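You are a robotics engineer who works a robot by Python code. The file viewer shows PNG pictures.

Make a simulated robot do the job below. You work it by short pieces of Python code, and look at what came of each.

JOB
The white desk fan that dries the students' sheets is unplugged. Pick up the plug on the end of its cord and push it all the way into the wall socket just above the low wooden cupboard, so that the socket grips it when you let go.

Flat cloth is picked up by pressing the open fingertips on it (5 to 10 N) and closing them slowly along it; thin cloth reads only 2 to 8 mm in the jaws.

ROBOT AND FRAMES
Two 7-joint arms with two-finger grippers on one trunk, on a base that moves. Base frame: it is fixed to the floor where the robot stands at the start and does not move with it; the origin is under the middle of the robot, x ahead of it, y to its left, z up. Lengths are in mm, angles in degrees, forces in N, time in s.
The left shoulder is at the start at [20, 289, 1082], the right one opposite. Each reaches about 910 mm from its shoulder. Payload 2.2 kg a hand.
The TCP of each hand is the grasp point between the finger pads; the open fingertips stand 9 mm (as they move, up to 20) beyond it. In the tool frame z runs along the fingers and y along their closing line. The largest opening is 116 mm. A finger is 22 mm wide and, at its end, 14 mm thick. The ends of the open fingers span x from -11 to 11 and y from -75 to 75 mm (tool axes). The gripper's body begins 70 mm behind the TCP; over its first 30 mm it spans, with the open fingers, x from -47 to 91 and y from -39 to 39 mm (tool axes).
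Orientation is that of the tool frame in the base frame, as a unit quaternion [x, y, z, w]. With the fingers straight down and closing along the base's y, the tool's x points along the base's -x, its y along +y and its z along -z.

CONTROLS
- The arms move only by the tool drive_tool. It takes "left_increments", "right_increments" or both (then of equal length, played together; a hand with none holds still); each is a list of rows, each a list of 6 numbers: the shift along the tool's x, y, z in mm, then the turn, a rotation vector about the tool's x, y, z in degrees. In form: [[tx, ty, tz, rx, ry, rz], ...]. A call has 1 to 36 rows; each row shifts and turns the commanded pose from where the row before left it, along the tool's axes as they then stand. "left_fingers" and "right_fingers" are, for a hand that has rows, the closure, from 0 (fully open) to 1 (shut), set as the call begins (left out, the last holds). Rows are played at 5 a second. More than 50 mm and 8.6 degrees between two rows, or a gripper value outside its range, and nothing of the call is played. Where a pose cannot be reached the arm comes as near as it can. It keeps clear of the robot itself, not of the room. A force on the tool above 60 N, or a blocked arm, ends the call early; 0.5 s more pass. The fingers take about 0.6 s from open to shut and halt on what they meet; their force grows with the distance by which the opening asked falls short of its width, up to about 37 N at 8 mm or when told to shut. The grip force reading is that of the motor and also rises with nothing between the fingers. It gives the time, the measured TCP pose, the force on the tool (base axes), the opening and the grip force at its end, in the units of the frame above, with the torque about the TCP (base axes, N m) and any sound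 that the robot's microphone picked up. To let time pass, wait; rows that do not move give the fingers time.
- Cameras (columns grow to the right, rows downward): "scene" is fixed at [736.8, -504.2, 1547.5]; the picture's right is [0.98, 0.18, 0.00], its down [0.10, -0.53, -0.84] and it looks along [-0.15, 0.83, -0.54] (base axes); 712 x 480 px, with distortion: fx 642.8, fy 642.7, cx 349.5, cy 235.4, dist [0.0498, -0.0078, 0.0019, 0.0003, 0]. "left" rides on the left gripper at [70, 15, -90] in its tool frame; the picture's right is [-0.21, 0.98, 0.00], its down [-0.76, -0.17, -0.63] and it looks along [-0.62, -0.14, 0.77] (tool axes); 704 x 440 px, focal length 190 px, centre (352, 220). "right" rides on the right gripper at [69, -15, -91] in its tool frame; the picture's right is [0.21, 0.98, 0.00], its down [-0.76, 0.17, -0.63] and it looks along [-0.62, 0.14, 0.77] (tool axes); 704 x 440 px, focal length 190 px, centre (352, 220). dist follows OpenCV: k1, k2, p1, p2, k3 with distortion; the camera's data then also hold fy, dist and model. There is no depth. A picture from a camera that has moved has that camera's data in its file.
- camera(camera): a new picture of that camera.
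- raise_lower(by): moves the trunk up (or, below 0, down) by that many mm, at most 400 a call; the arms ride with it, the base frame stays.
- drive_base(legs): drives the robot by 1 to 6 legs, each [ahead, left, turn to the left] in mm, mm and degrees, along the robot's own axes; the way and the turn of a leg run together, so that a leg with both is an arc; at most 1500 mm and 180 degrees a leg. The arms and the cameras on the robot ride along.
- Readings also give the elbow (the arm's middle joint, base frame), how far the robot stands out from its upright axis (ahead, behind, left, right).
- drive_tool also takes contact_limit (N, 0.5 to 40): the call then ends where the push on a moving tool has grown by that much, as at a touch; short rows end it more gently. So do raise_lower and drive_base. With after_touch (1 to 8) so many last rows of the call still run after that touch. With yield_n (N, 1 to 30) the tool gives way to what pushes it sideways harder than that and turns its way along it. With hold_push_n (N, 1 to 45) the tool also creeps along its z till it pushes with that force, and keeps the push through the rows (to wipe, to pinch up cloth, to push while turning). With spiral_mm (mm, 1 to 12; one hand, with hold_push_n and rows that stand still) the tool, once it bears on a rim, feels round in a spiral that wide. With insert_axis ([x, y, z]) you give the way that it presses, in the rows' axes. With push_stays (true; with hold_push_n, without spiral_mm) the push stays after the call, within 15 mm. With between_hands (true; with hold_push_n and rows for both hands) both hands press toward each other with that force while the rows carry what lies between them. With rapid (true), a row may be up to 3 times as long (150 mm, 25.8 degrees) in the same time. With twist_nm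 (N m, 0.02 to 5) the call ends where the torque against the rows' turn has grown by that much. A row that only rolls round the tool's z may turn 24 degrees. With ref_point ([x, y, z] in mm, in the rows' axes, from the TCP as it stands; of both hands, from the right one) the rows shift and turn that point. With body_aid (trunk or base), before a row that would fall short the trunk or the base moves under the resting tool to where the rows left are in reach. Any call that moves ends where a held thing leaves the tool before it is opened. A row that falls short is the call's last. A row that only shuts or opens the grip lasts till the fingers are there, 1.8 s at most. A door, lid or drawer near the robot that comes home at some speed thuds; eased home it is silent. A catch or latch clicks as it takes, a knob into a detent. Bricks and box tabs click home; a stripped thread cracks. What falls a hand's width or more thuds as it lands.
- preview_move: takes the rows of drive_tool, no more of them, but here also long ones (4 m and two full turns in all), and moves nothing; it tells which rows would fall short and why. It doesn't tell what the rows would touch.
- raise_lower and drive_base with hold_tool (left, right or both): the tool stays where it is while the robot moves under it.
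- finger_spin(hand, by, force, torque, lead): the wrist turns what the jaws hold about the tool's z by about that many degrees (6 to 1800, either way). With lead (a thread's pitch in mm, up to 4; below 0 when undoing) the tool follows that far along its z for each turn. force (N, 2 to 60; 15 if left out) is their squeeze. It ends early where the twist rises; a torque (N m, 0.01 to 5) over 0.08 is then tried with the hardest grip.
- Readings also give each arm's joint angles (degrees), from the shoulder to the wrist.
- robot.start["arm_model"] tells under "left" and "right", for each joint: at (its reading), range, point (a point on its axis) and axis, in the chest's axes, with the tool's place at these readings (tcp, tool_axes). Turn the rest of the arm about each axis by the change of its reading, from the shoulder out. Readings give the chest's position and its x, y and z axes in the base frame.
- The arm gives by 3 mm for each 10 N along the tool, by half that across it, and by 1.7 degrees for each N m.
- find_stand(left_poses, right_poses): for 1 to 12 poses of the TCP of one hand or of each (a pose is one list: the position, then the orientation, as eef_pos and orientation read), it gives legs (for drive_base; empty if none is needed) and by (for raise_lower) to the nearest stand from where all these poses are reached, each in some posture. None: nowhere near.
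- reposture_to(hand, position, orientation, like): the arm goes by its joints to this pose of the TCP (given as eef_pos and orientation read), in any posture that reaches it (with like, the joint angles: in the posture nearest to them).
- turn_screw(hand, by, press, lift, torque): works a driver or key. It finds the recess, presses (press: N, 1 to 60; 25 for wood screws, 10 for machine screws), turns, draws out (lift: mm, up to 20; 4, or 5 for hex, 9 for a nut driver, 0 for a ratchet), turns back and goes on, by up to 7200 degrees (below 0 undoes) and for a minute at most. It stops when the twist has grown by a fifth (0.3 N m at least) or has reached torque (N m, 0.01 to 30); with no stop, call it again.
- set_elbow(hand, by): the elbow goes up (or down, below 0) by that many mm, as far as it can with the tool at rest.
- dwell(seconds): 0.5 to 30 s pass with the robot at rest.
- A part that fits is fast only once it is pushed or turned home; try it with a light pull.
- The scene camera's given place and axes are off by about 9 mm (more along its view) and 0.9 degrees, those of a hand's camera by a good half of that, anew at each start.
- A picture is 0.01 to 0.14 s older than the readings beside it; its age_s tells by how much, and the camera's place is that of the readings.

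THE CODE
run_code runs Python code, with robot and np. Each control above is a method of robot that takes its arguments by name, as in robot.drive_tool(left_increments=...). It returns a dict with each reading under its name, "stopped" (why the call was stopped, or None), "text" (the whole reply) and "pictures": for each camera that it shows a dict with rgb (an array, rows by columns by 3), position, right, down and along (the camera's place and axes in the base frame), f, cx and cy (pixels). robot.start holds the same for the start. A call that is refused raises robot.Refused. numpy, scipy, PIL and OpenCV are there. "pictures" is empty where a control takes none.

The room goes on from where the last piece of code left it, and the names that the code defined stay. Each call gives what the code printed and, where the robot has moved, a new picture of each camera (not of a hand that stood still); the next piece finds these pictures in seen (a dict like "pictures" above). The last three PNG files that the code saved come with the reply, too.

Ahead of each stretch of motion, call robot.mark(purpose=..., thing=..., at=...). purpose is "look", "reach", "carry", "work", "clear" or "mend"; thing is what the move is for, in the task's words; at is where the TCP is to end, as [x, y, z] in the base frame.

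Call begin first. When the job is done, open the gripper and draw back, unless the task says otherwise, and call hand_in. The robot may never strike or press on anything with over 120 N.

Request:
begin()

```text
The code runs in /workdir/runs/start0.
clock: 0.0
left_eef_pos: [545.7, 352.9, 1275.8]
left_orientation: [0.0, 1.0, 0.0, -0.001]
left_wrist_force: [-0.6, 0.7, -0.1]
left_moment: [-0.01, 0.01, 0.01]
left_width: 114.5
left_gripper_force: 0.1
left_joint angles: [151.7, 5.0, -2.4, 49.6, -3.3, -101.7, -5.2]
left_elbow: [220.7, 318.8, 1387.2]
right_eef_pos: [454.6, -135.0, 1203.7]
right_orientation: [-0.001, 1.0, -0.001, 0.0]
right_wrist_force: [-0.5, 0.4, -0.9]
right_moment: [0.01, -0.03, -0.02]
right_width: 114.3
right_gripper_force: 0.0
right_joint angles: [166.3, -2.9, 21.2, 83.8, -2.4, -82.3, 21.5]
right_elbow: [135.4, -258.6, 1426.5]
trunk travel left (down, up): [-225.0, 265.0]
robot x, y, heading: [-3.4, -1.4, 0.2]
stands out: [592.0, 275.0, 429.0, 348.0]
chest position: [3.9, 1.6, 1080.1]
chest axes: [[1.0, 0.0, -0.0037], [0.0, 1.0, -0.0011], [0.0037, 0.0011, 1.0]]
at 0 s; pictures: scene, right, left
```

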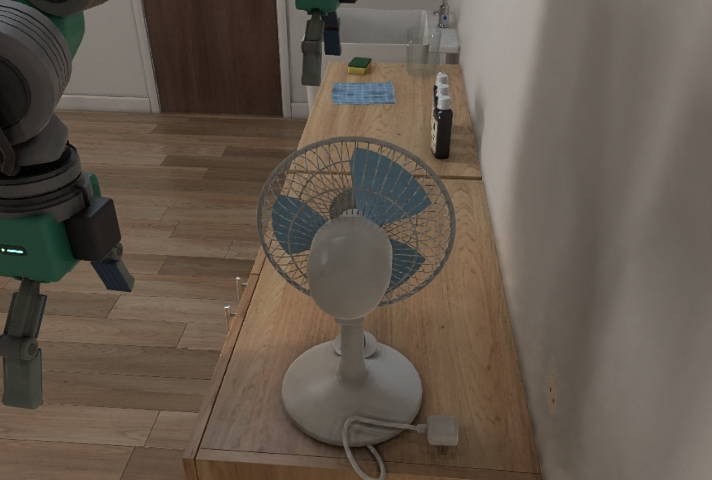

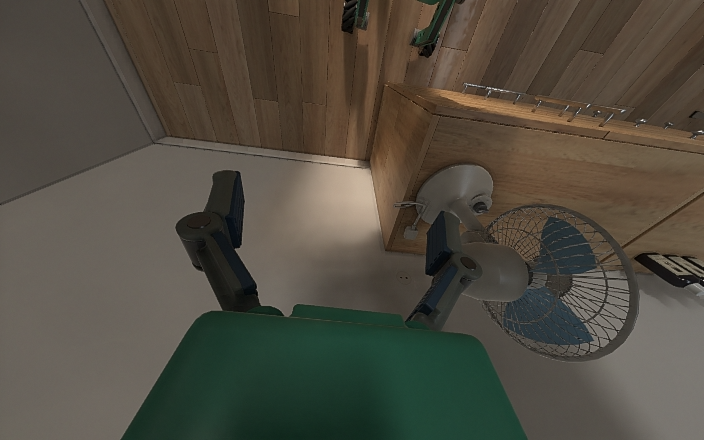

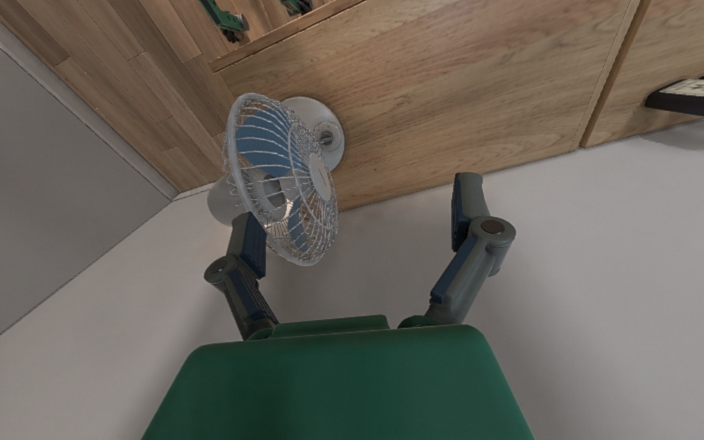

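```python
import numpy as np, cv2
from PIL import Image
S=robot.start
print(S.keys())
for k,p in S['pictures'].items():
    print(k,{a:(b if a!='rgb' else b.shape) for a,b in p.items()})
def crop(p,box,s,name):
    im=Image.fromarray(p['rgb']).crop(box); im=im.resize((im.width*s,im.height*s),Image.BICUBIC); im.save(name)
crop(S['pictures']['scene'],(320,340,600,480),5,'a.png')
crop(S['pictures']['right'],(360,160,520,300),7,'b.png')
print(S['arm_model'])
```

```text
dict_keys(['stopped', 'text', 'clock', 'left_eef_pos', 'left_orientation', 'left_wrist_force', 'left_moment', 'left_width', 'left_gripper_force', 'left_joint angles', 'left_elbow', 'right_eef_pos', 'right_orientation', 'right_wrist_force', 'right_moment', 'right_width', 'right_gripper_force', 'right_joint angles', 'right_elbow', 'trunk travel left (down, up)', 'robot x, y, heading', 'stands out', 'chest position', 'chest axes', 'pictures', 'arm_model'])
scene {'position': array([ 736.8, -504.2, 1547.5]), 'right': array([0.9842, 0.1769, 0.    ]), 'down': array([ 0.0961, -0.5346, -0.8396]), 'along': array([-0.1485,  0.8264, -0.5432]), 'f': 642.8, 'cx': 349.5, 'cy': 235.4, 'fy': 642.7, 'dist': array([ 0.0498, -0.0078,  0.0019,  0.0003,  0.    ]), 'model': 'radial', 'age_s': 0.127, 'rgb': (480, 712, 3)}
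right {'position': array([ 384.1, -150.8, 1294.6]), 'right': array([-0.2135,  0.977 , -0.0011]), 'down': array([0.7568, 0.1661, 0.6323]), 'along': array([ 0.6178,  0.1342, -0.7747]), 'f': 190.4, 'cx': 352.0, 'cy': 220.0, 'age_s': 0.115, 'rgb': (440, 704, 3)}
left {'position': array([ 474.7,  370. , 1364.1]), 'right': array([ 2.158e-01,  9.765e-01, -6.000e-04]), 'down': array([ 0.7564, -0.1667,  0.6325]), 'along': array([ 0.6175, -0.1369, -0.7745]), 'f': 190.4, 'cx': 352.0, 'cy': 220.0, 'age_s': 0.123, 'rgb': (440, 704, 3)}
{'left': {'at': [151.72, 4.97, -2.43, 49.58, -3.29, -101.74, -5.18], 'range': [[-66.0, 170.0], [-23.0, 147.0], [-147.0, 147.0], [2.0, 144.0], [-164.0, 164.0], [-115.0, 115.0], [-172.0, 172.0]], 'point': [[16.0, 214.5, 1.3], [16.0, 287.4, 1.4], [67.2, 296.8, 97.4], [214.2, 319.9, 306.6], [312.2, 330.6, 359.7], [534.7, 350.7, 407.6], [535.0, 350.8, 352.6]], 'axis': [[0.0, -1.0, -0.0011], [-0.8824, -0.0005, 0.4705], [-0.4687, -0.0857, -0.8792], [-0.0781, 0.9954, -0.0554], [-0.9738, -0.0881, -0.2098], [0.0903, -0.9959, -0.0007], [-0.0063, -0.0013, 1.0]], 'slides': [False, False, False, False, False, False, False], 'tcp': [536.0, 351.0, 200.0], 'tool_axes': [[-1.0, 0.0001, -0.0063], [0.0001, 1.0, 0.0013], [0.0063, 0.0013, -1.0]]}, 'right': {'at': [166.28, -2.85, 21.15, 83.77, -2.41, -82.27, 21.52], 'range': [[-66.0, 170.0], [-23.0, 147.0], [-147.0, 147.0], [2.0, 144.0], [-164.0, 164.0], [-115.0, 115.0], [-172.0, 172.0]], 'point': [[16.0, -216.8, 0.9], [16.0, -289.7, 0.8], [41.5, -284.4, 106.8], [129.2, -260.7, 346.9], [232.6, -221.3, 364.1], [443.4, -138.2, 334.8], [443.8, -138.1, 279.8]], 'axis': [[0.0, -1.0, -0.0011], [0.9723, 0.0003, -0.2337], [0.2334, 0.0487, 0.9712], [-0.3617, 0.9314, 0.0402], [0.9226, 0.3638, -0.1283], [0.367, -0.9302, 0.0015], [0.0065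, 0.001, -1.0]], 'slides': [False, False, False, False, False, False, False], 'tcp': [444.8, -138.0, 127.2], 'tool_axes': [[-1.0, -0.0002, -0.0065], [-0.0002, 1.0, 0.001], [0.0065, 0.001, -1.0]]}}
at 0 s; pictures: a.png, b.png
```

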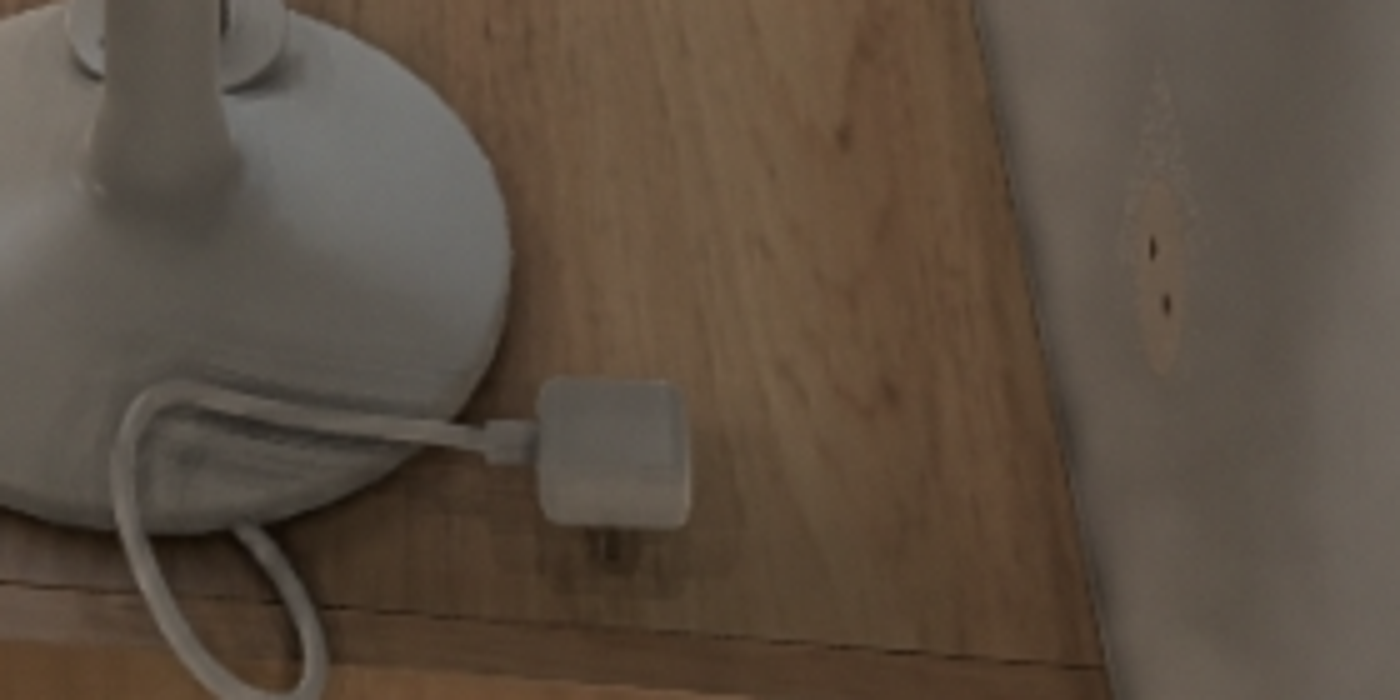

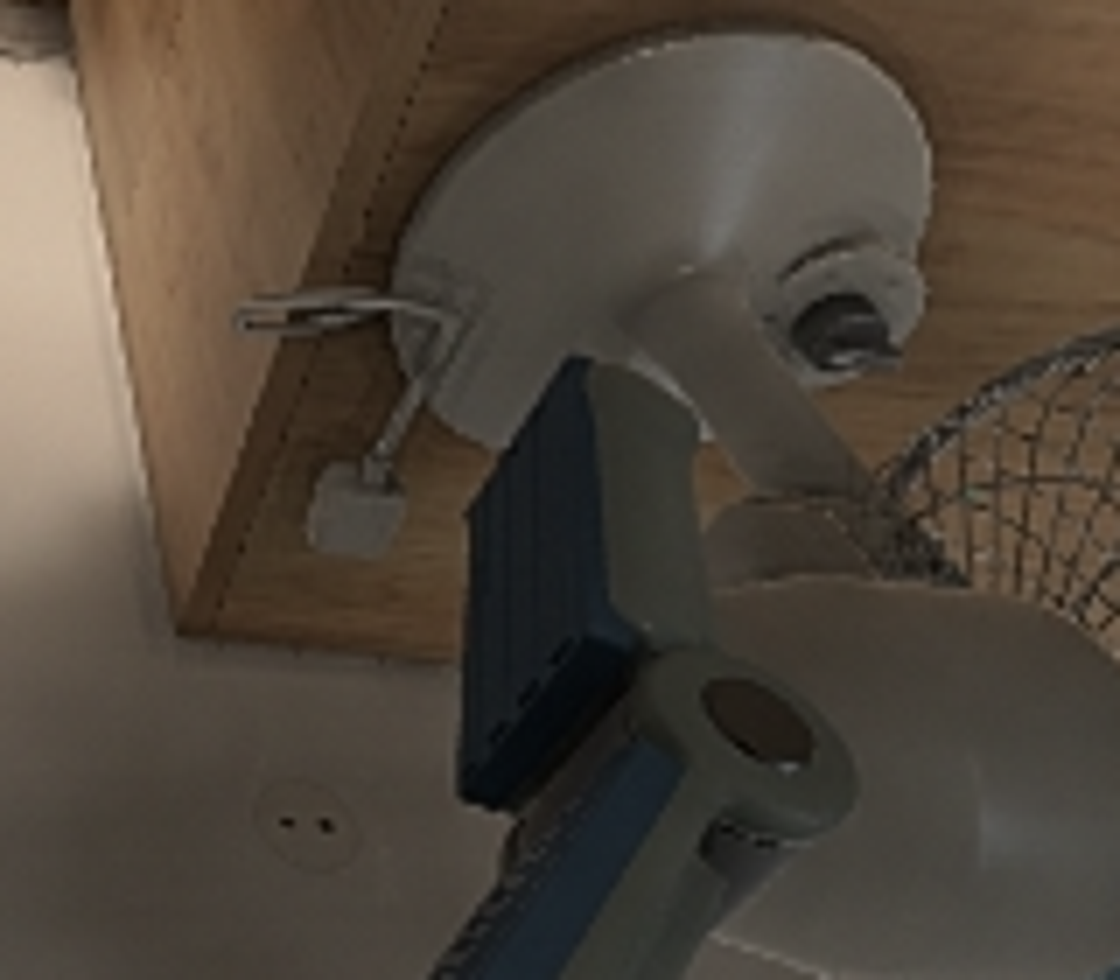

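```python
def avg(cam,n=8):
    ims=[];p=None
    for i in range(n):
        r=robot.camera(camera=cam); p=r['pictures'][cam]; ims.append(p['rgb'].astype(float))
    p=dict(p); p['rgb']=np.clip(np.mean(ims,0),0,255).astype(np.uint8); p['f64']=np.mean(ims,0); return p
def crop(p,box,s,name,gain=None):
    a=p.get('f64',p['rgb']).astype(np.float32)[box[1]:box[3],box[0]:box[2]]
    a=cv2.resize(a,None,fx=s,fy=s,interpolation=cv2.INTER_CUBIC)
    lo,hi=np.percentile(a,0.1),np.percentile(a,99.9)
    a=np.clip((a-lo)/(hi-lo)*255,0,255)
    Image.fromarray(a.astype(np.uint8)).save(name)
def ray(p,u,v):
    if 'dist' in p:
        K=np.array([[p['f'],0,p['cx']],[0,p.get('fy',p['f']),p['cy']],[0,0,1]])
        x,y=cv2.undistortPoints(np.array([[[u,v]]],float),K,np.array(p['dist']))[0,0]
    else: x,y=(u-p['cx'])/p['f'],(v-p['cy'])/p['f']
    d=x*np.array(p['right'])+y*np.array(p['down'])+np.array(p['along'])
    return np.array(p['position'],float),d/np.linalg.norm(d)
def tri(*obs):
    A=np.zeros((3,3));b=np.zeros(3);rs=[]
    for p,u,v in obs:
        o,d=ray(p,u,v);M=np.eye(3)-np.outer(d,d);A+=M;b+=M@o;rs.append((o,M))
    X=np.linalg.solve(A,b)
    return X.round(1),[round(float(np.linalg.norm(M@(X-o))),1) for o,M in rs]
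def proj(p,X):
    d=np.array(X,float)-p['position'];x,y,z=d@p['right'],d@p['down'],d@p['along'];x/=z;y/=z
    if 'dist' in p:
        k1,k2,p1,p2,k3=p['dist'];r2=x*x+y*y;s=1+k1*r2+k2*r2*r2+k3*r2**3
        x,y=x*s+2*p1*x*y+p2*(r2+2*x*x),y*s+p1*(r2+2*y*y)+2*p2*x*y
    return np.array([p['cx']+p['f']*x,p['cy']+p.get('fy',p['f'])*y])
def onp(p,u,v,ax,val):
    o,d=ray(p,u,v);return (o+d*(val-o[ax])/d[ax]).round(1)
sc0=avg('scene');r0=avg('right');l0=avg('left')
crop(sc0,(405,400,485,470),14,'a.png')
crop(r0,(390,210,430,290),14,'b.png')
crop(sc0,(520,345,590,430),12,'c.png')
print('plug top',tri((sc0,442,424),(r0,410.5,234)))
print('hole1',tri((sc0,550.2,389),(r0,406.2,277.4)))
print('hole2',tri((sc0,552.9,400),(r0,400.6,277)))
print('corner back',tri((sc0,543,479.9),(r0,385,250)))
print('corner front',tri((sc0,196,449),(r0,437.5,115)))
```

```text
plug top (array([755.7, 120.3, 845.8]), [3.6, 3.6])
hole1 (array([890.7, 145.2, 914.4]), [3.9, 3.9])
hole2 (array([892.4, 125.8, 914.6]), [3.7, 3.7])
corner back (array([894.2,  88.3, 800.8]), [1.9, 1.9])
corner front (array([425.4,  48.9, 812.9]), [6.9, 6.9])
at 0 s; pictures: a.png, b.png, c.png
```

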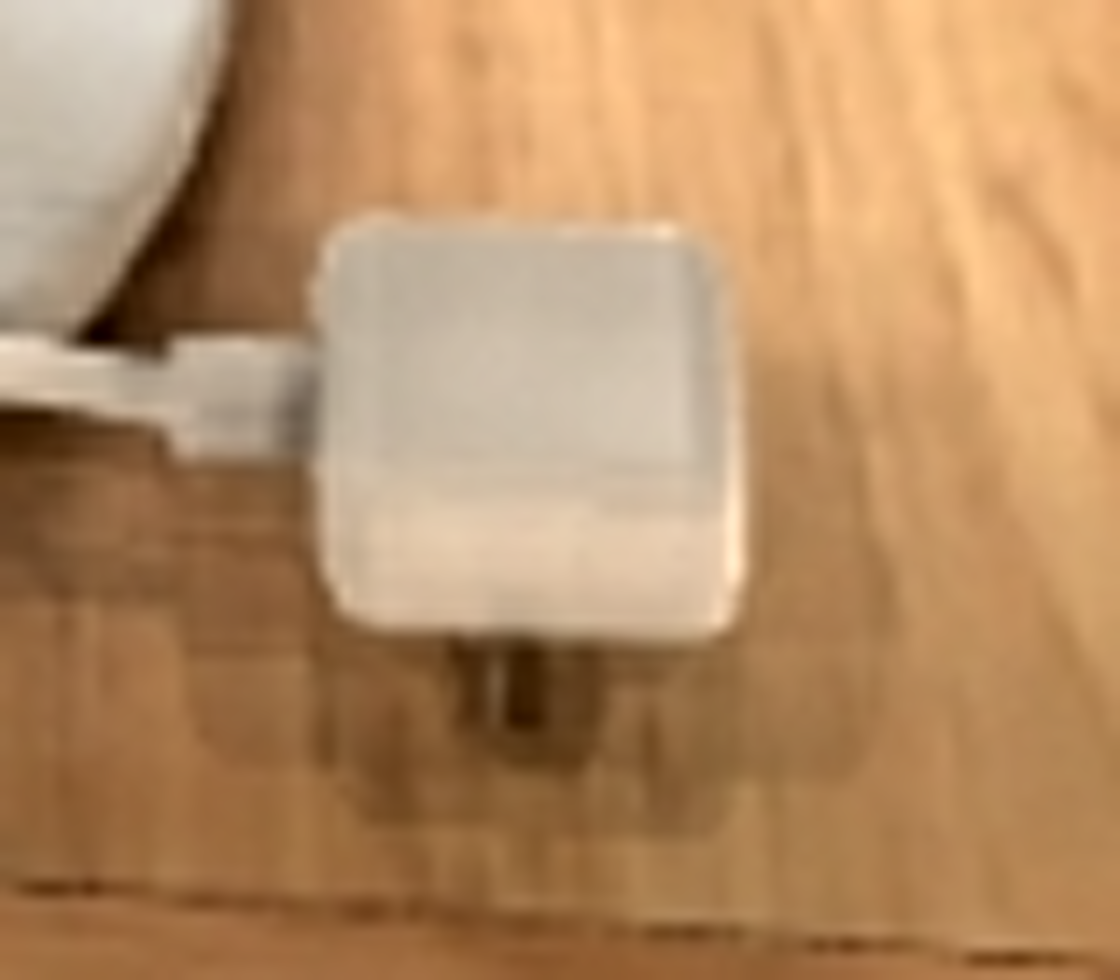

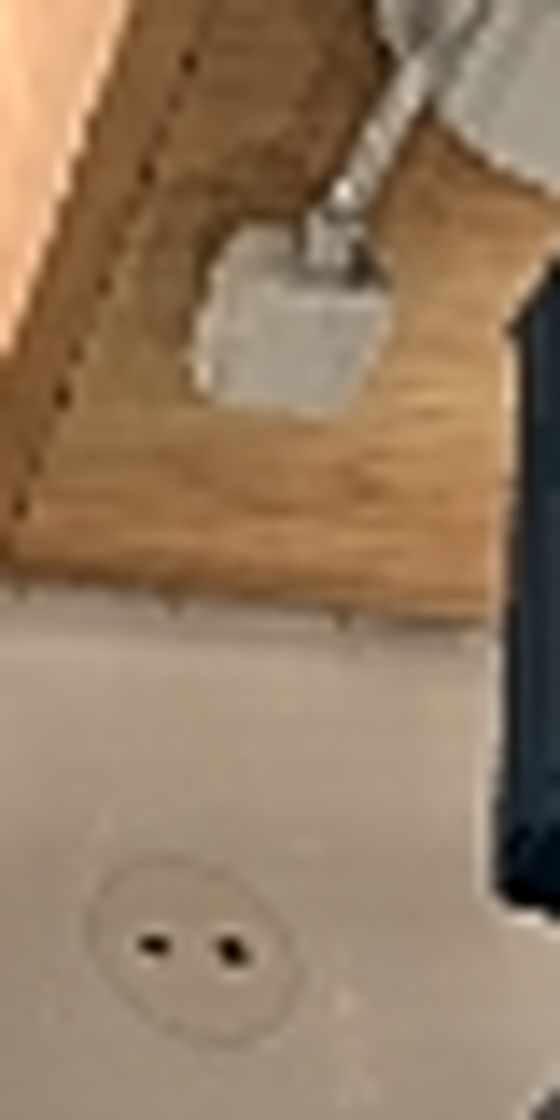

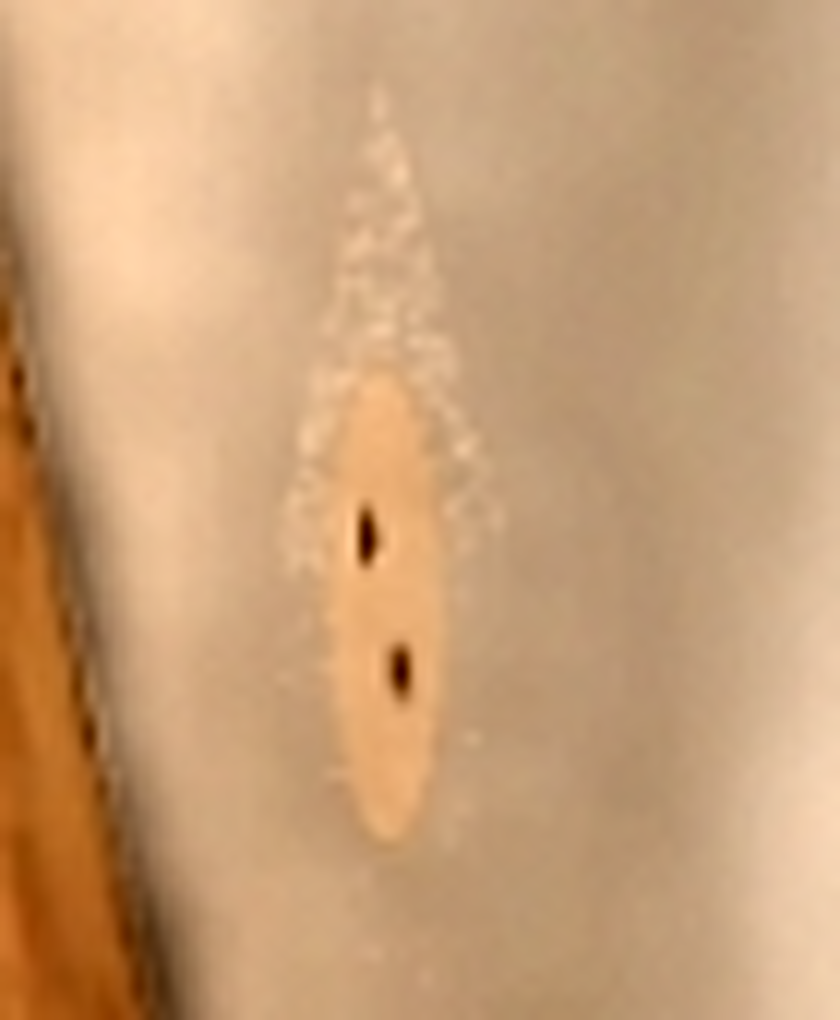

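```python
crop(sc0,(170,120,570,480),3,'a.png')
crop(r0,(340,60,704,380),4,'b.png')
crop(l0,(160,0,704,290),3,'c.png')
```

```text
at 0 s; pictures: a.png, b.png, c.png
```

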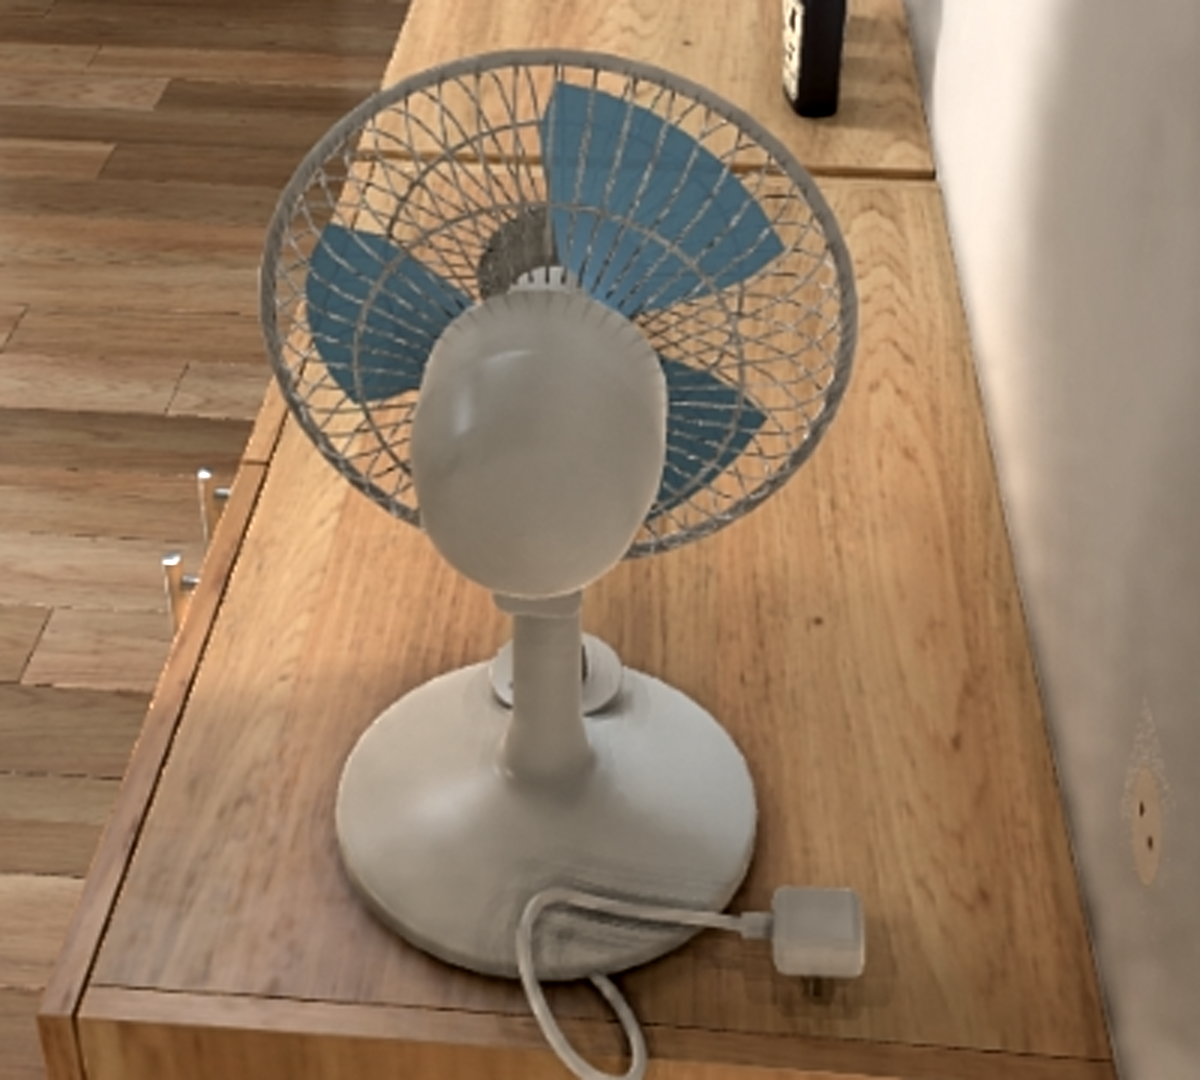

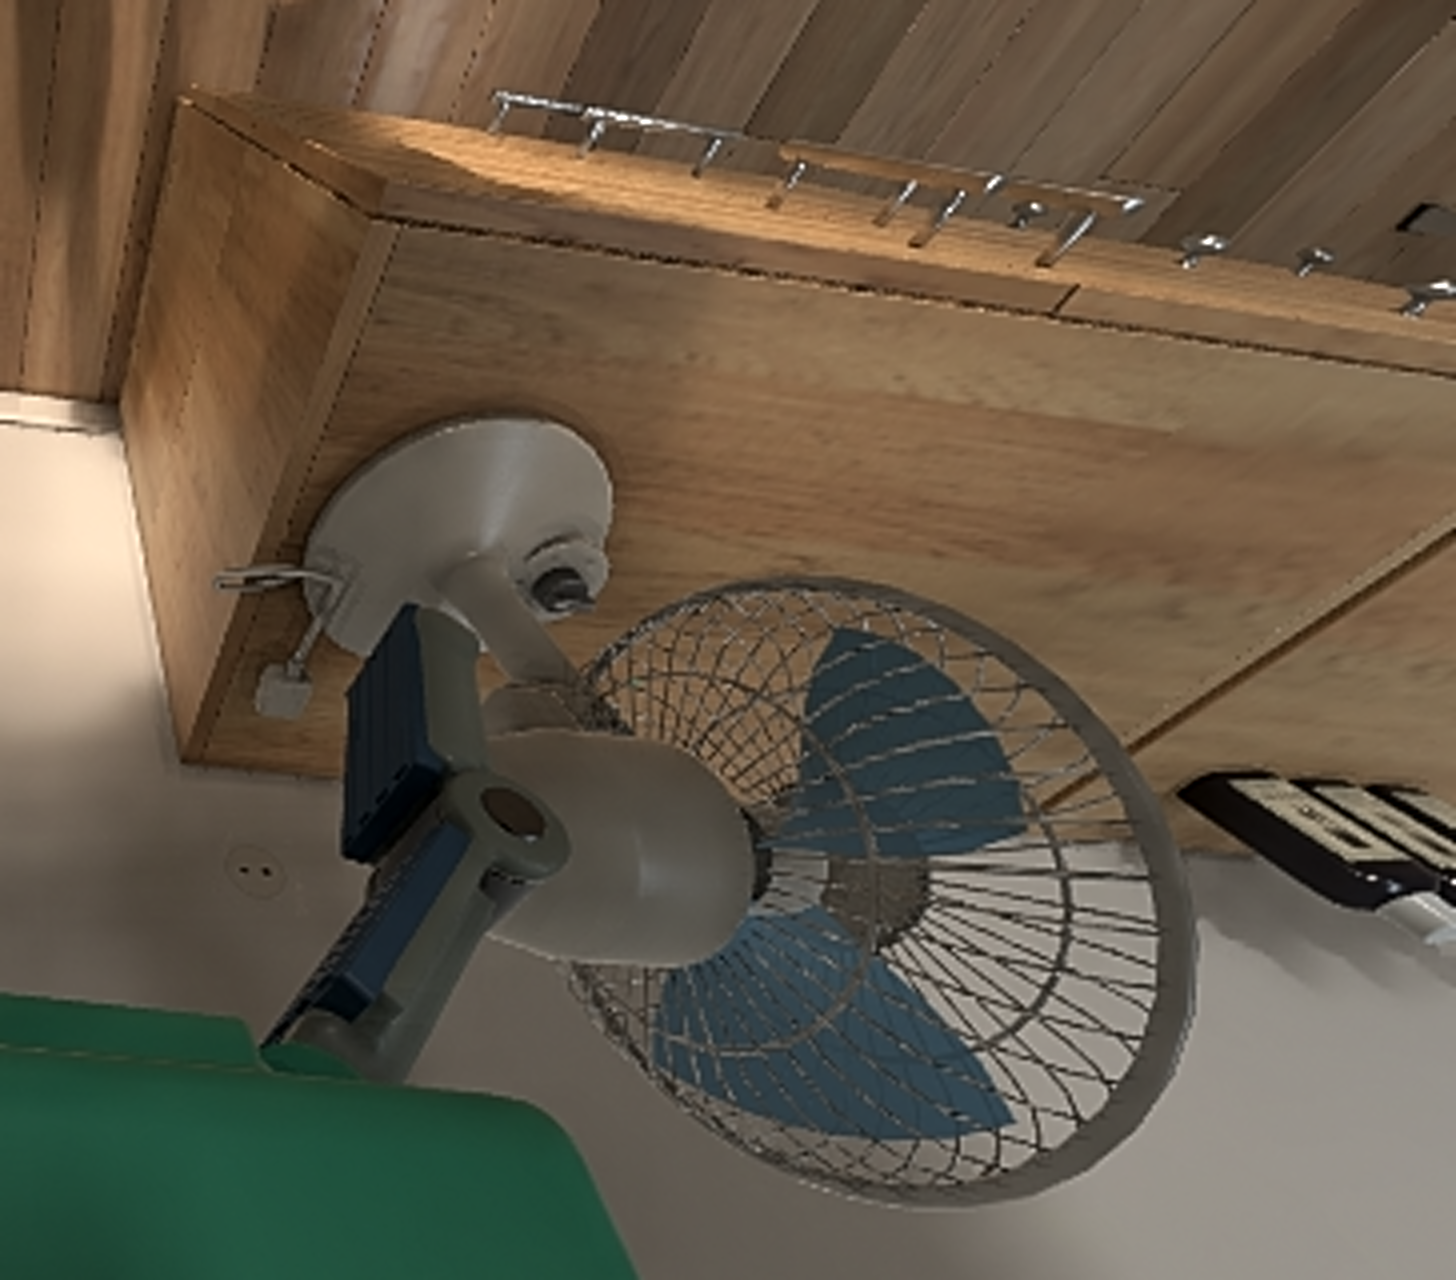

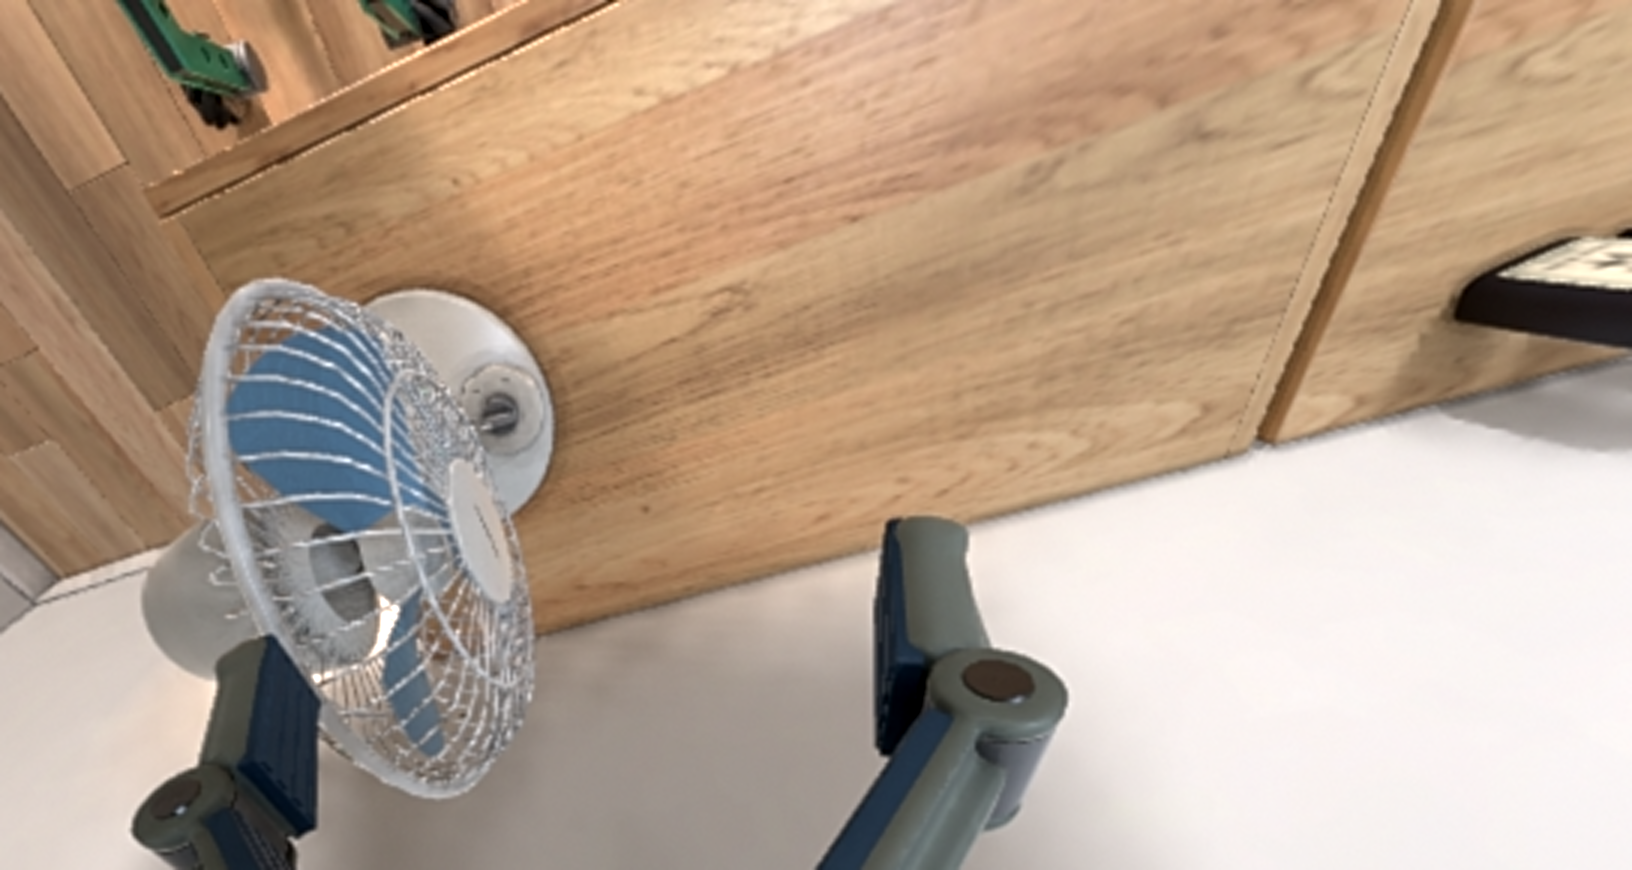

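```python
def A(X,Y): return (sc0,170+(X+.5)/3-.5,120+(Y+.5)/3-.5)
def B(X,Y): return (r0,340+(X+.5)/4-.5,60+(Y+.5)/4-.5)
def C(X,Y): return (l0,160+(X+.5)/3-.5,(Y+.5)/3-.5)
print('front corner (body)',tri(A(77,1016),B(372,214),C(163,217)))
print('front corner door',tri(A(38,1014),B(386,181),C(147,187)))
print('door gap',tri(A(267,463),B(1056,314)))
print('far back corner',tri(A(936,180),C(1255,445)))
print('knot',tri(A(818,621),C(645,509)))
print('knob',tri(B(560,590),C(498,412)))
print('hub',tri(A(530,260),B(880,890)))
print('neck base',tri(A(546,765),B(470,580)))
print('cord bend',tri(A(550,895),B(335,583)))
print('cord loop',tri(A(615,1082),B(218,580)))
print('motor',tri(A(540,440),B(610,850)))
for z in (800,806,812):
    print(z)
    print(' back edge scene',[onp(*A(*q),2,z) for q in [(936,180),(1000,525),(1113,1060)]])
    print(' back edge right',[onp(*B(*q),2,z) for q in [(182,761),(335,777),(1230,855)]])
    print(' back edge left',[onp(*C(*q),2,z) for q in [(540,636),(875,552),(1250,450),(1625,355)]])
    print(' front seam scene',[onp(*A(*q),2,z) for q in [(77,1016),(267,463)]])
    print(' front seam right',[onp(*B(*q),2,z) for q in [(372,214),(1056,314),(1450,375)]])
    print(' front seam left',[onp(*C(*q),2,z) for q in [(163,217),(615,2)]])
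    print(' side seam scene',[onp(*A(*q),2,z) for q in [(92,984),(1110,1060)]])
    print(' side seam right',[onp(*B(*q),2,z) for q in [(400,226),(205,755)]])
print('base rim',[onp(*A(*q),2,820) for q in [(336,810),(757,815),(550,975)]])
```

```text
front corner (body) (array([422. ,  46.6, 793.4]), [5.6, 8.4, 4.6])
front corner door (array([403.9,  46.1, 792.7]), [6.7, 9.8, 5.2])
door gap (array([388.6, 451.4, 819.4]), [7.2, 7.2])
far back corner (array([813.4, 998.4, 773. ]), [3.6, 3.6])
knot (array([744.4, 384.6, 789.3]), [0.3, 0.3])
knob (array([607.1, 270.9, 850.8]), [6.3, 6.3])
hub (array([ 594.3,  260.6, 1100.4]), [6.7, 6.7])
neck base (array([617.1, 195.9, 846.9]), [8.7, 8.7])
cord bend (array([635.2, 101.8, 856.9]), [5.9, 5.9])
cord loop (array([675.5,  39. , 816. ]), [5.5, 5.5])
motor (array([ 618.4,  158.4, 1076.1]), [9.3, 9.3])
800
 back edge scene [array([808.4, 940. , 800. ]), array([850.6, 483.4, 800. ]), array([891.4,  97. , 800. ])]
 back edge right [array([896.1,  90.9, 800. ]), array([886. , 244.8, 800. ]), array([ 796. , 1248.5,  800. ])]
 back edge left [array([875.8, 234.4, 800. ]), array([843.7, 624.7, 800. ]), array([805.9, 971.2, 800. ]), array([ 782.6, 1252.8,  800. ])]
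 front seam scene [array([422.7,  36. , 800. ]), array([382.1, 464.8, 800. ])]
 front seam right [array([429. ,  48.2, 800. ]), array([388.9, 488.2, 800. ]), array([364.5, 777.3, 800. ])]
 front seam left [array([418.2,  51.3, 800. ]), array([384.4, 415.1, 800. ])]
 side seam scene [array([422.8,  54.1, 800. ]), array([890.1,  96.8, 800. ])]
 side seam right [array([431.2,  67. , 800. ]), array([883.3, 109.6, 800. ])]
806
 back edge scene [array([807.8, 928.4, 806. ]), array([849.7, 475.4, 806. ]), array([890.2,  92.2, 806. ])]
 back edge right [array([889.9,  88. , 806. ]), array([879.9, 240. , 806. ]), array([ 791. , 1231.6,  806. ])]
 back edge left [array([871.6, 235.8, 806. ]), array([839.7, 622. , 806. ]), array([802.4, 964.8, 806. ]), array([ 779.3, 1243.4,  806. ])]
 front seam scene [array([425.2,  31.7, 806. ]), array([384.9, 457. , 806. ])]
 front seam right [array([428.5,  45.8, 806. ]), array([388.9, 480.4, 806. ]), array([364.7, 766. , 806. ])]
 front seam left [array([418.8,  54.7, 806. ]), array([385.4, 414.7, 806. ])]
 side seam scene [array([425.4,  49.7, 806. ]), array([888.8,  92. , 806. ])]
 side seam right [array([430.6,  64.3, 806. ]), array([877.2, 106.5, 806. ])]
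812
 back edge scene [array([807.3, 916.8, 812. ]), array([848.8, 467.5, 812. ]), array([888.9,  87.4, 812. ])]
 back edge right [array([883.6,  85.1, 812. ]), array([873.8, 235.2, 812. ]), array([ 786. , 1214.6,  812. ])]
 back edge left [array([867.3, 237.3, 812. ]), array([835.8, 619.3, 812. ]), array([798.9, 958.4, 812. ]), array([ 776., 1234.,  812.])]
 front seam scene [array([427.7,  27.4, 812. ]), array([387.8, 449.2, 812. ])]
 front seam right [array([427.9,  43.4, 812. ]), array([388.8, 472.7, 812. ]), array([364.9, 754.8, 812. ])]
 front seam left [array([419.4,  58.1, 812. ]), array([386.3, 414.2, 812. ])]
 side seam scene [array([427.9,  45.2, 812. ]), array([887.6,  87.1, 812. ])]
 side seam right [array([430.1,  61.7, 812. ]), array([871.2, 103.3, 812. ])]
base rim [array([512.8, 161. , 820. ]), array([722.4, 195.3, 820. ]), array([636.7,  80.2, 820. ])]
at 0 s; pictures: none, as the robot has not moved
```

```python
crop(sc0,(0,0,360,420),3,'a.png')
crop(r0,(300,0,500,100),6,'b.png')
print('room corner',onp(r0,152,138,2,0), 'skirting',onp(r0,370,160,2,0))
for z in (0,60,120):
    print(z,[onp(r0,*q,2,z) for q in [(348,32),(427,57),(412,45),(366,30)]],[onp(l0,*q,2,z) for q in [(235,42),(248,25),(300,15)]])
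for z in (1203.7,1273,1303,1356,1411): print(z,proj(sc0,[454,-135,z]))
from scipy.spatial.transform import Rotation as Rot
nh=np.radians(5.3)
n=np.array([np.cos(nh),np.sin(nh),0]);bb=np.array([-np.sin(nh),np.cos(nh),0]);up=np.array([0,0,1.])
Rg=np.column_stack([n,-bb,-up]); Ri=np.column_stack([up,-bb,n])
print(np.linalg.det(Rg),np.linalg.det(Ri))
qg=Rot.from_matrix(Rg).as_quat();qi=Rot.from_matrix(Ri).as_quat()
print(robot.find_stand(right_poses=[[756,120,845,*qg],[866,133,914,*qi]]))
```

```text
room corner [ 1023.  -1343.6     0. ] skirting [861.4  80.8   0. ]
0 [array([ 268.5, -197.4,    0. ]), array([271.8, 219.8,  -0. ]), array([245.6, 125.5,   0. ]), array([ 243.1, -113.7,    0. ])] [array([ 252.7, -210.5,    0. ]), array([ 210.8, -109.2,    0. ]), array([234.9, 159.9,   0. ])]
60 [array([ 273.8, -195.2,   60. ]), array([277. , 202.6,  60. ]), array([252. , 112.7,  60. ]), array([ 249.6, -115.4,   60. ])] [array([ 262.4, -185. ,   60. ]), array([222.4, -88.2,  60. ]), array([245.4, 169.2,  60. ])]
120 [array([ 279.2, -193.1,  120. ]), array([282.2, 185.4, 120. ]), array([258.5,  99.9, 120. ]), array([ 256.2, -117.1,  120. ])] [array([ 272.2, -159.5,  120. ]), array([234.1, -67.1, 120. ]), array([256. , 178.4, 120. ])]
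1203.7 [ 90.82836599 313.45070241]
1273 [ 71.18280994 243.35808887]
1303 [ 61.60312509 209.60082344]
1356 [ 42.73475636 143.86621653]
1411 [19.95167552 65.70015085]
1.0 1.0
{'stopped': None, 'text': 'legs: [[0.0, 0.0, 60.0]]\nby: 0.0', 'legs': [[0.0, 0.0, 60.0]], 'by': 0.0, 'pictures': {}}
at 0 s; pictures: scene, a.png, b.png
```

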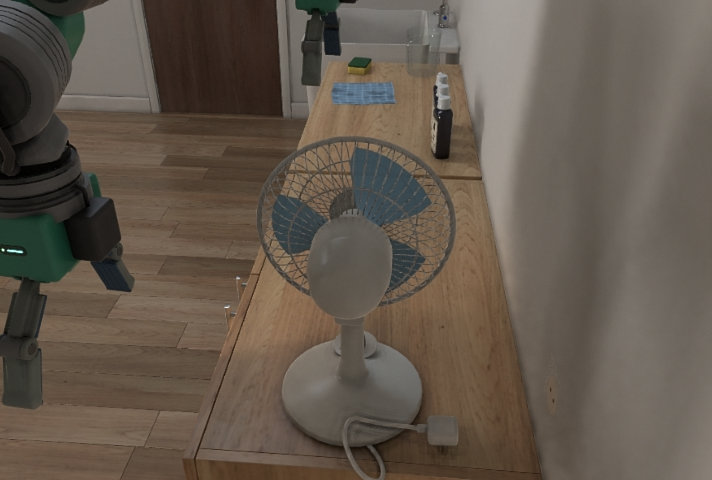

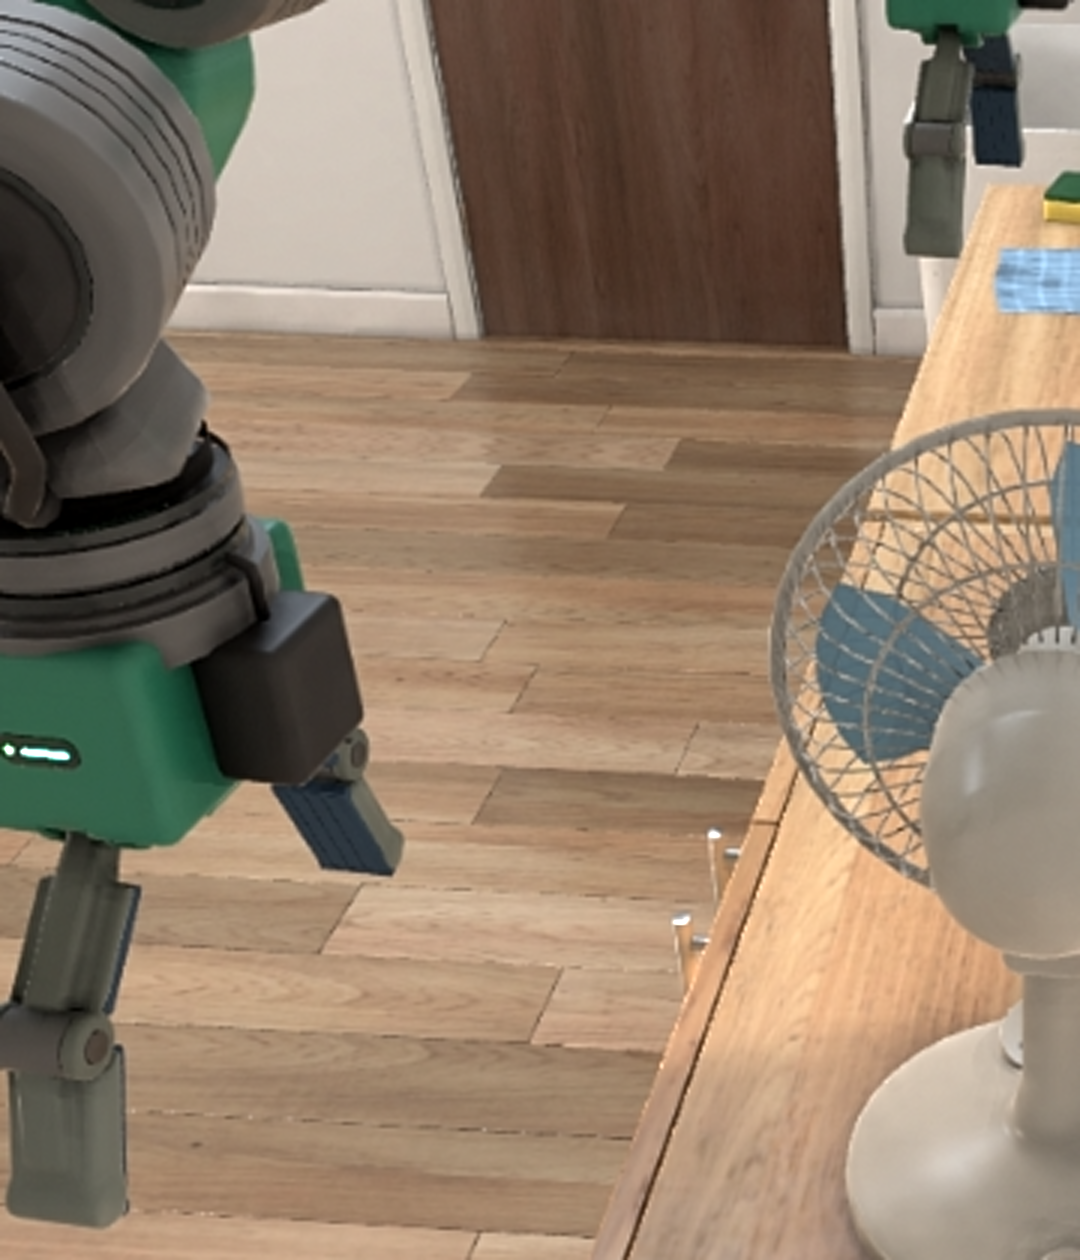

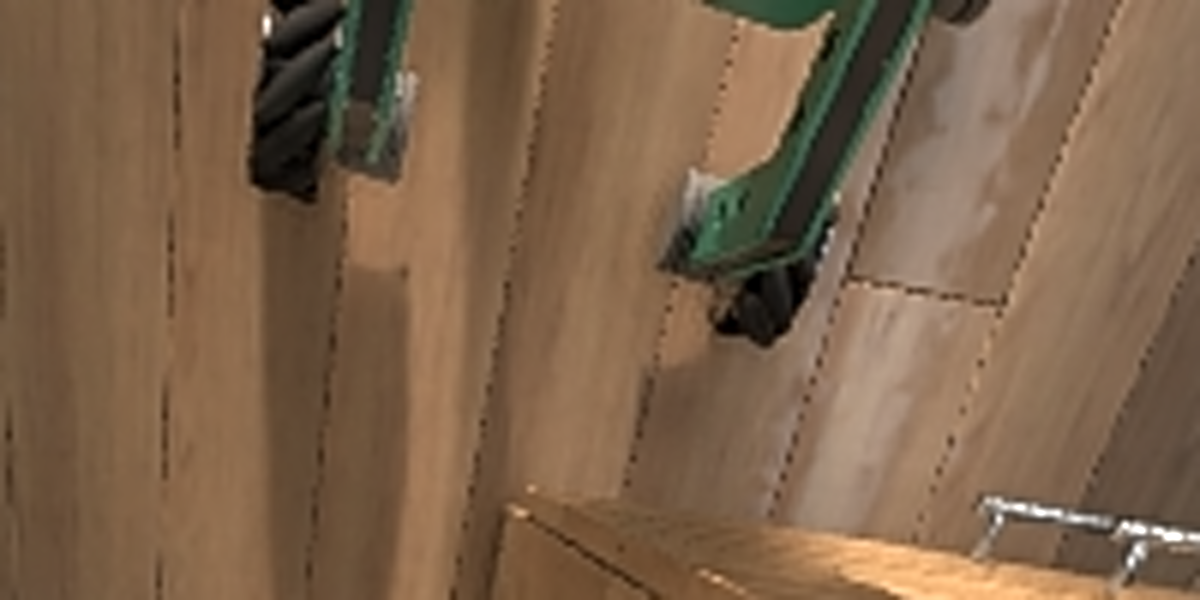

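```python
from scipy.optimize import least_squares
AM=S['arm_model']['right']
PT=np.array(AM['point']);AX=np.array(AM['axis']);AX/=np.linalg.norm(AX,axis=1)[:,None];Q0=np.array(AM['at']);RG=np.array(AM['range'])
T0=np.array(AM['tcp']);TR0=Rot.from_matrix(np.array(AM['tool_axes']).T).as_matrix()
def fk(q,cp,cR):
    R=np.eye(3);t=np.zeros(3);pts=[]
    Rs=Rot.from_rotvec(AX*np.radians(np.array(q)-Q0)[:,None]).as_matrix()
    for i in range(7):
        pts.append(R@PT[i]+t)
        t=t+R@(PT[i]-Rs[i]@PT[i]);R=R@Rs[i]
    return cR@(R@T0+t)+cp,cR@R@TR0,np.array(pts)@cR.T+cp
def ik(p,R,q0,cp,cR,w=0.02):
    def f(q):
        a,b,_=fk(q,cp,cR);return np.r_[a-p,300*Rot.from_matrix(R.T@b).as_rotvec(),w*(q-q0)]
    s=least_squares(f,np.clip(q0,RG[:,0]+1.1,RG[:,1]-1.1),bounds=(RG[:,0]+1,RG[:,1]-1),max_nfev=40)
    return s.x,np.linalg.norm(s.fun[:6])
def W(a,b,z): return a*n+b*bb+z*up
def toW(p): p=np.array(p);return np.array([p@n,p@bb,p[...,2]]).T
def segd(P,a,b):
    t=np.clip((P-a)@(b-a)/((b-a)@(b-a)),0,1);return np.linalg.norm(P-a-t[:,None]*(b-a),axis=1)
# motor silhouette check
print('motor top view', [toW(onp(*A(*q),2,1090)) for q in [(412,450),(667,420)]])
for q in [(530,598)]:
    o,d=ray(*A(*q)); print([toW(o+d*t).round() for t in (700,740,780,820,860)])
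print('rear left cam',[toW(onp(*C(142,600),2,z)) for z in (1060,1090,1120)])
print('neck',toW(tri(A(540,605),B(530,700))[0]),toW(tri(A(546,765),B(470,580))[0]),'hub',toW([594,260,1100]))
print('base',toW(np.array([[512.8,161,820],[722.4,195.3,820],[636.7,80.2,820]])))
def fand(P):
    w=toW(P)
    d1=segd(w,np.array([626,85,1078.]),np.array([622,150,1090.]))-56
    d2=segd(w,np.array([628,135,850.]),np.array([626,125,1030.]))-27
    r=np.hypot(w[:,0]-618,w[:,2]-1100);d3=np.hypot(np.maximum(r-142,0),np.maximum(abs(w[:,1]-205)-50,0))
    return np.minimum(np.minimum(d1,d2),d3)
def spheres(p,R,pts):
    L=[]
    for t in np.linspace(0,1,8): L.append((pts[1]*(1-t)+pts[3]*t,62))
    for t in np.linspace(0,1,10): L.append((pts[3]*(1-t)+pts[5]*t,58 if t<.5 else 52))
    for z in (-175,-145,-115,-95): L.append((p+R@[0,0,z],47))
    L.append((p+R@[60,0,-90],38))
    return np.array([l[0] for l in L]),np.array([l[1] for l in L])
def clear(q,cp,cR):
    p,R,pts=fk(q,cp,cR);P,r=spheres(p,R,pts);w=toW(P)
    tab=np.hypot(np.maximum(w[:,2]-802,0),np.hypot(np.maximum(5-w[:,1],0),np.maximum(405-w[:,0],0)))-r
    return (fand(P)-r).min(),(898-w[:,0]-r).min(),tab.min()
def Rp(th): return Rot.from_rotvec(-bb*np.radians(th)).as_matrix()@Rg
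print(np.abs(Rp(90)-Ri).max())
def chest(x,y,h,dz): 
    cR=Rot.from_euler('z',h,degrees=True).as_matrix();return np.array([x,y,1080+dz])+cR@[7,3,0],cR
path=[(W(764,-20,960),Rp(0)),(W(764,50,900),Rp(0)),(W(764,50,845),Rp(0)),(W(775,20,875),Rp(10)),(W(800,-20,890),Rp(35)),(W(820,-20,905),Rp(65)),(W(835,10,914),Rp(90)),(W(845,52,914),Rp(90)),(W(875,52,914),Rp(90))]
def trial(x,y,h,dz,verbose=False):
    cp,cR=chest(x,y,h,dz);q=Q0.copy();p0,R0,_=fk(q,cp,cR)
    from scipy.spatial.transform import Slerp
    sl=Slerp([0,1],Rot.from_matrix([R0,path[0][1]]))
    for t in np.linspace(0,1,7)[1:]: q,e=ik(p0*(1-t)+path[0][0]*t,sl(t).as_matrix(),q,cp,cR)
    out=[]
    for p,R in path:
        q,e=ik(p,R,q,cp,cR);c=clear(q,cp,cR);m=np.minimum(q-RG[:,0],RG[:,1]-q).min()
        out.append([e,*c,m])
        if verbose: print(q.round(),np.round(out[-1]),fk(q,cp,cR)[2][3].round())
    out=np.array(out);return np.r_[out[:,0].max(),out[:,1:].min(0)].round()
for st in [(0,0,60,0),(150,-200,50,0),(200,-280,55,0),(250,-320,55,0),(300,-350,60,0),(350,-400,70,0),(250,-320,55,100),(250,-320,55,-100),(300,-300,40,0)]:
    print(st,trial(*st))
```

```text
motor top view [array([ 582.08248679,   54.06383798, 1090.        ]), array([ 683.97220447,   83.8796967 , 1090.        ])]
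[array([ 638.,  -38., 1095.]), array([ 635.,   -8., 1069.]), array([ 633.,   22., 1043.]), array([ 630.,   53., 1017.]), array([627.,  83., 991.])]
rear left cam [array([ 612.08026385,    1.76935097, 1060.        ]), array([ 601.6729024 ,   33.56662802, 1090.        ]), array([ 591.27477801,   65.46347754, 1120.        ])]
neck [630.60401958 114.84171928 973.2       ] [632.55710933 138.06057886 846.9       ] hub [ 615.47682346  204.02029258 1100.        ]
base [[525.47928981 112.94403917 820.        ]
 [737.3514977  127.73652118 820.        ]
 [641.38603645  21.04476777 820.        ]]
2.220446049250313e-16
(0, 0, 60, 0) [  0. -21.  36.  60.   1.]
(150, -200, 50, 0) [ 0.  1. 36. 60. 15.]
(200, -280, 55, 0) [ 0.  1. 36. 60.  3.]
(250, -320, 55, 0) [ 0.  1. 36. 60.  1.]
(300, -350, 60, 0) [ 0.  1. 36. 60.  1.]
(350, -400, 70, 0) [ 0.  1. 36. 60.  1.]
(250, -320, 55, 100) [ 0.  1. 36. 60.  1.]
(250, -320, 55, -100) [ 0.  1. 36. 60.  1.]
(300, -300, 40, 0) [ 0.  1. 36. 60.  1.]
at 0 s; pictures: none, as the robot has not moved
```

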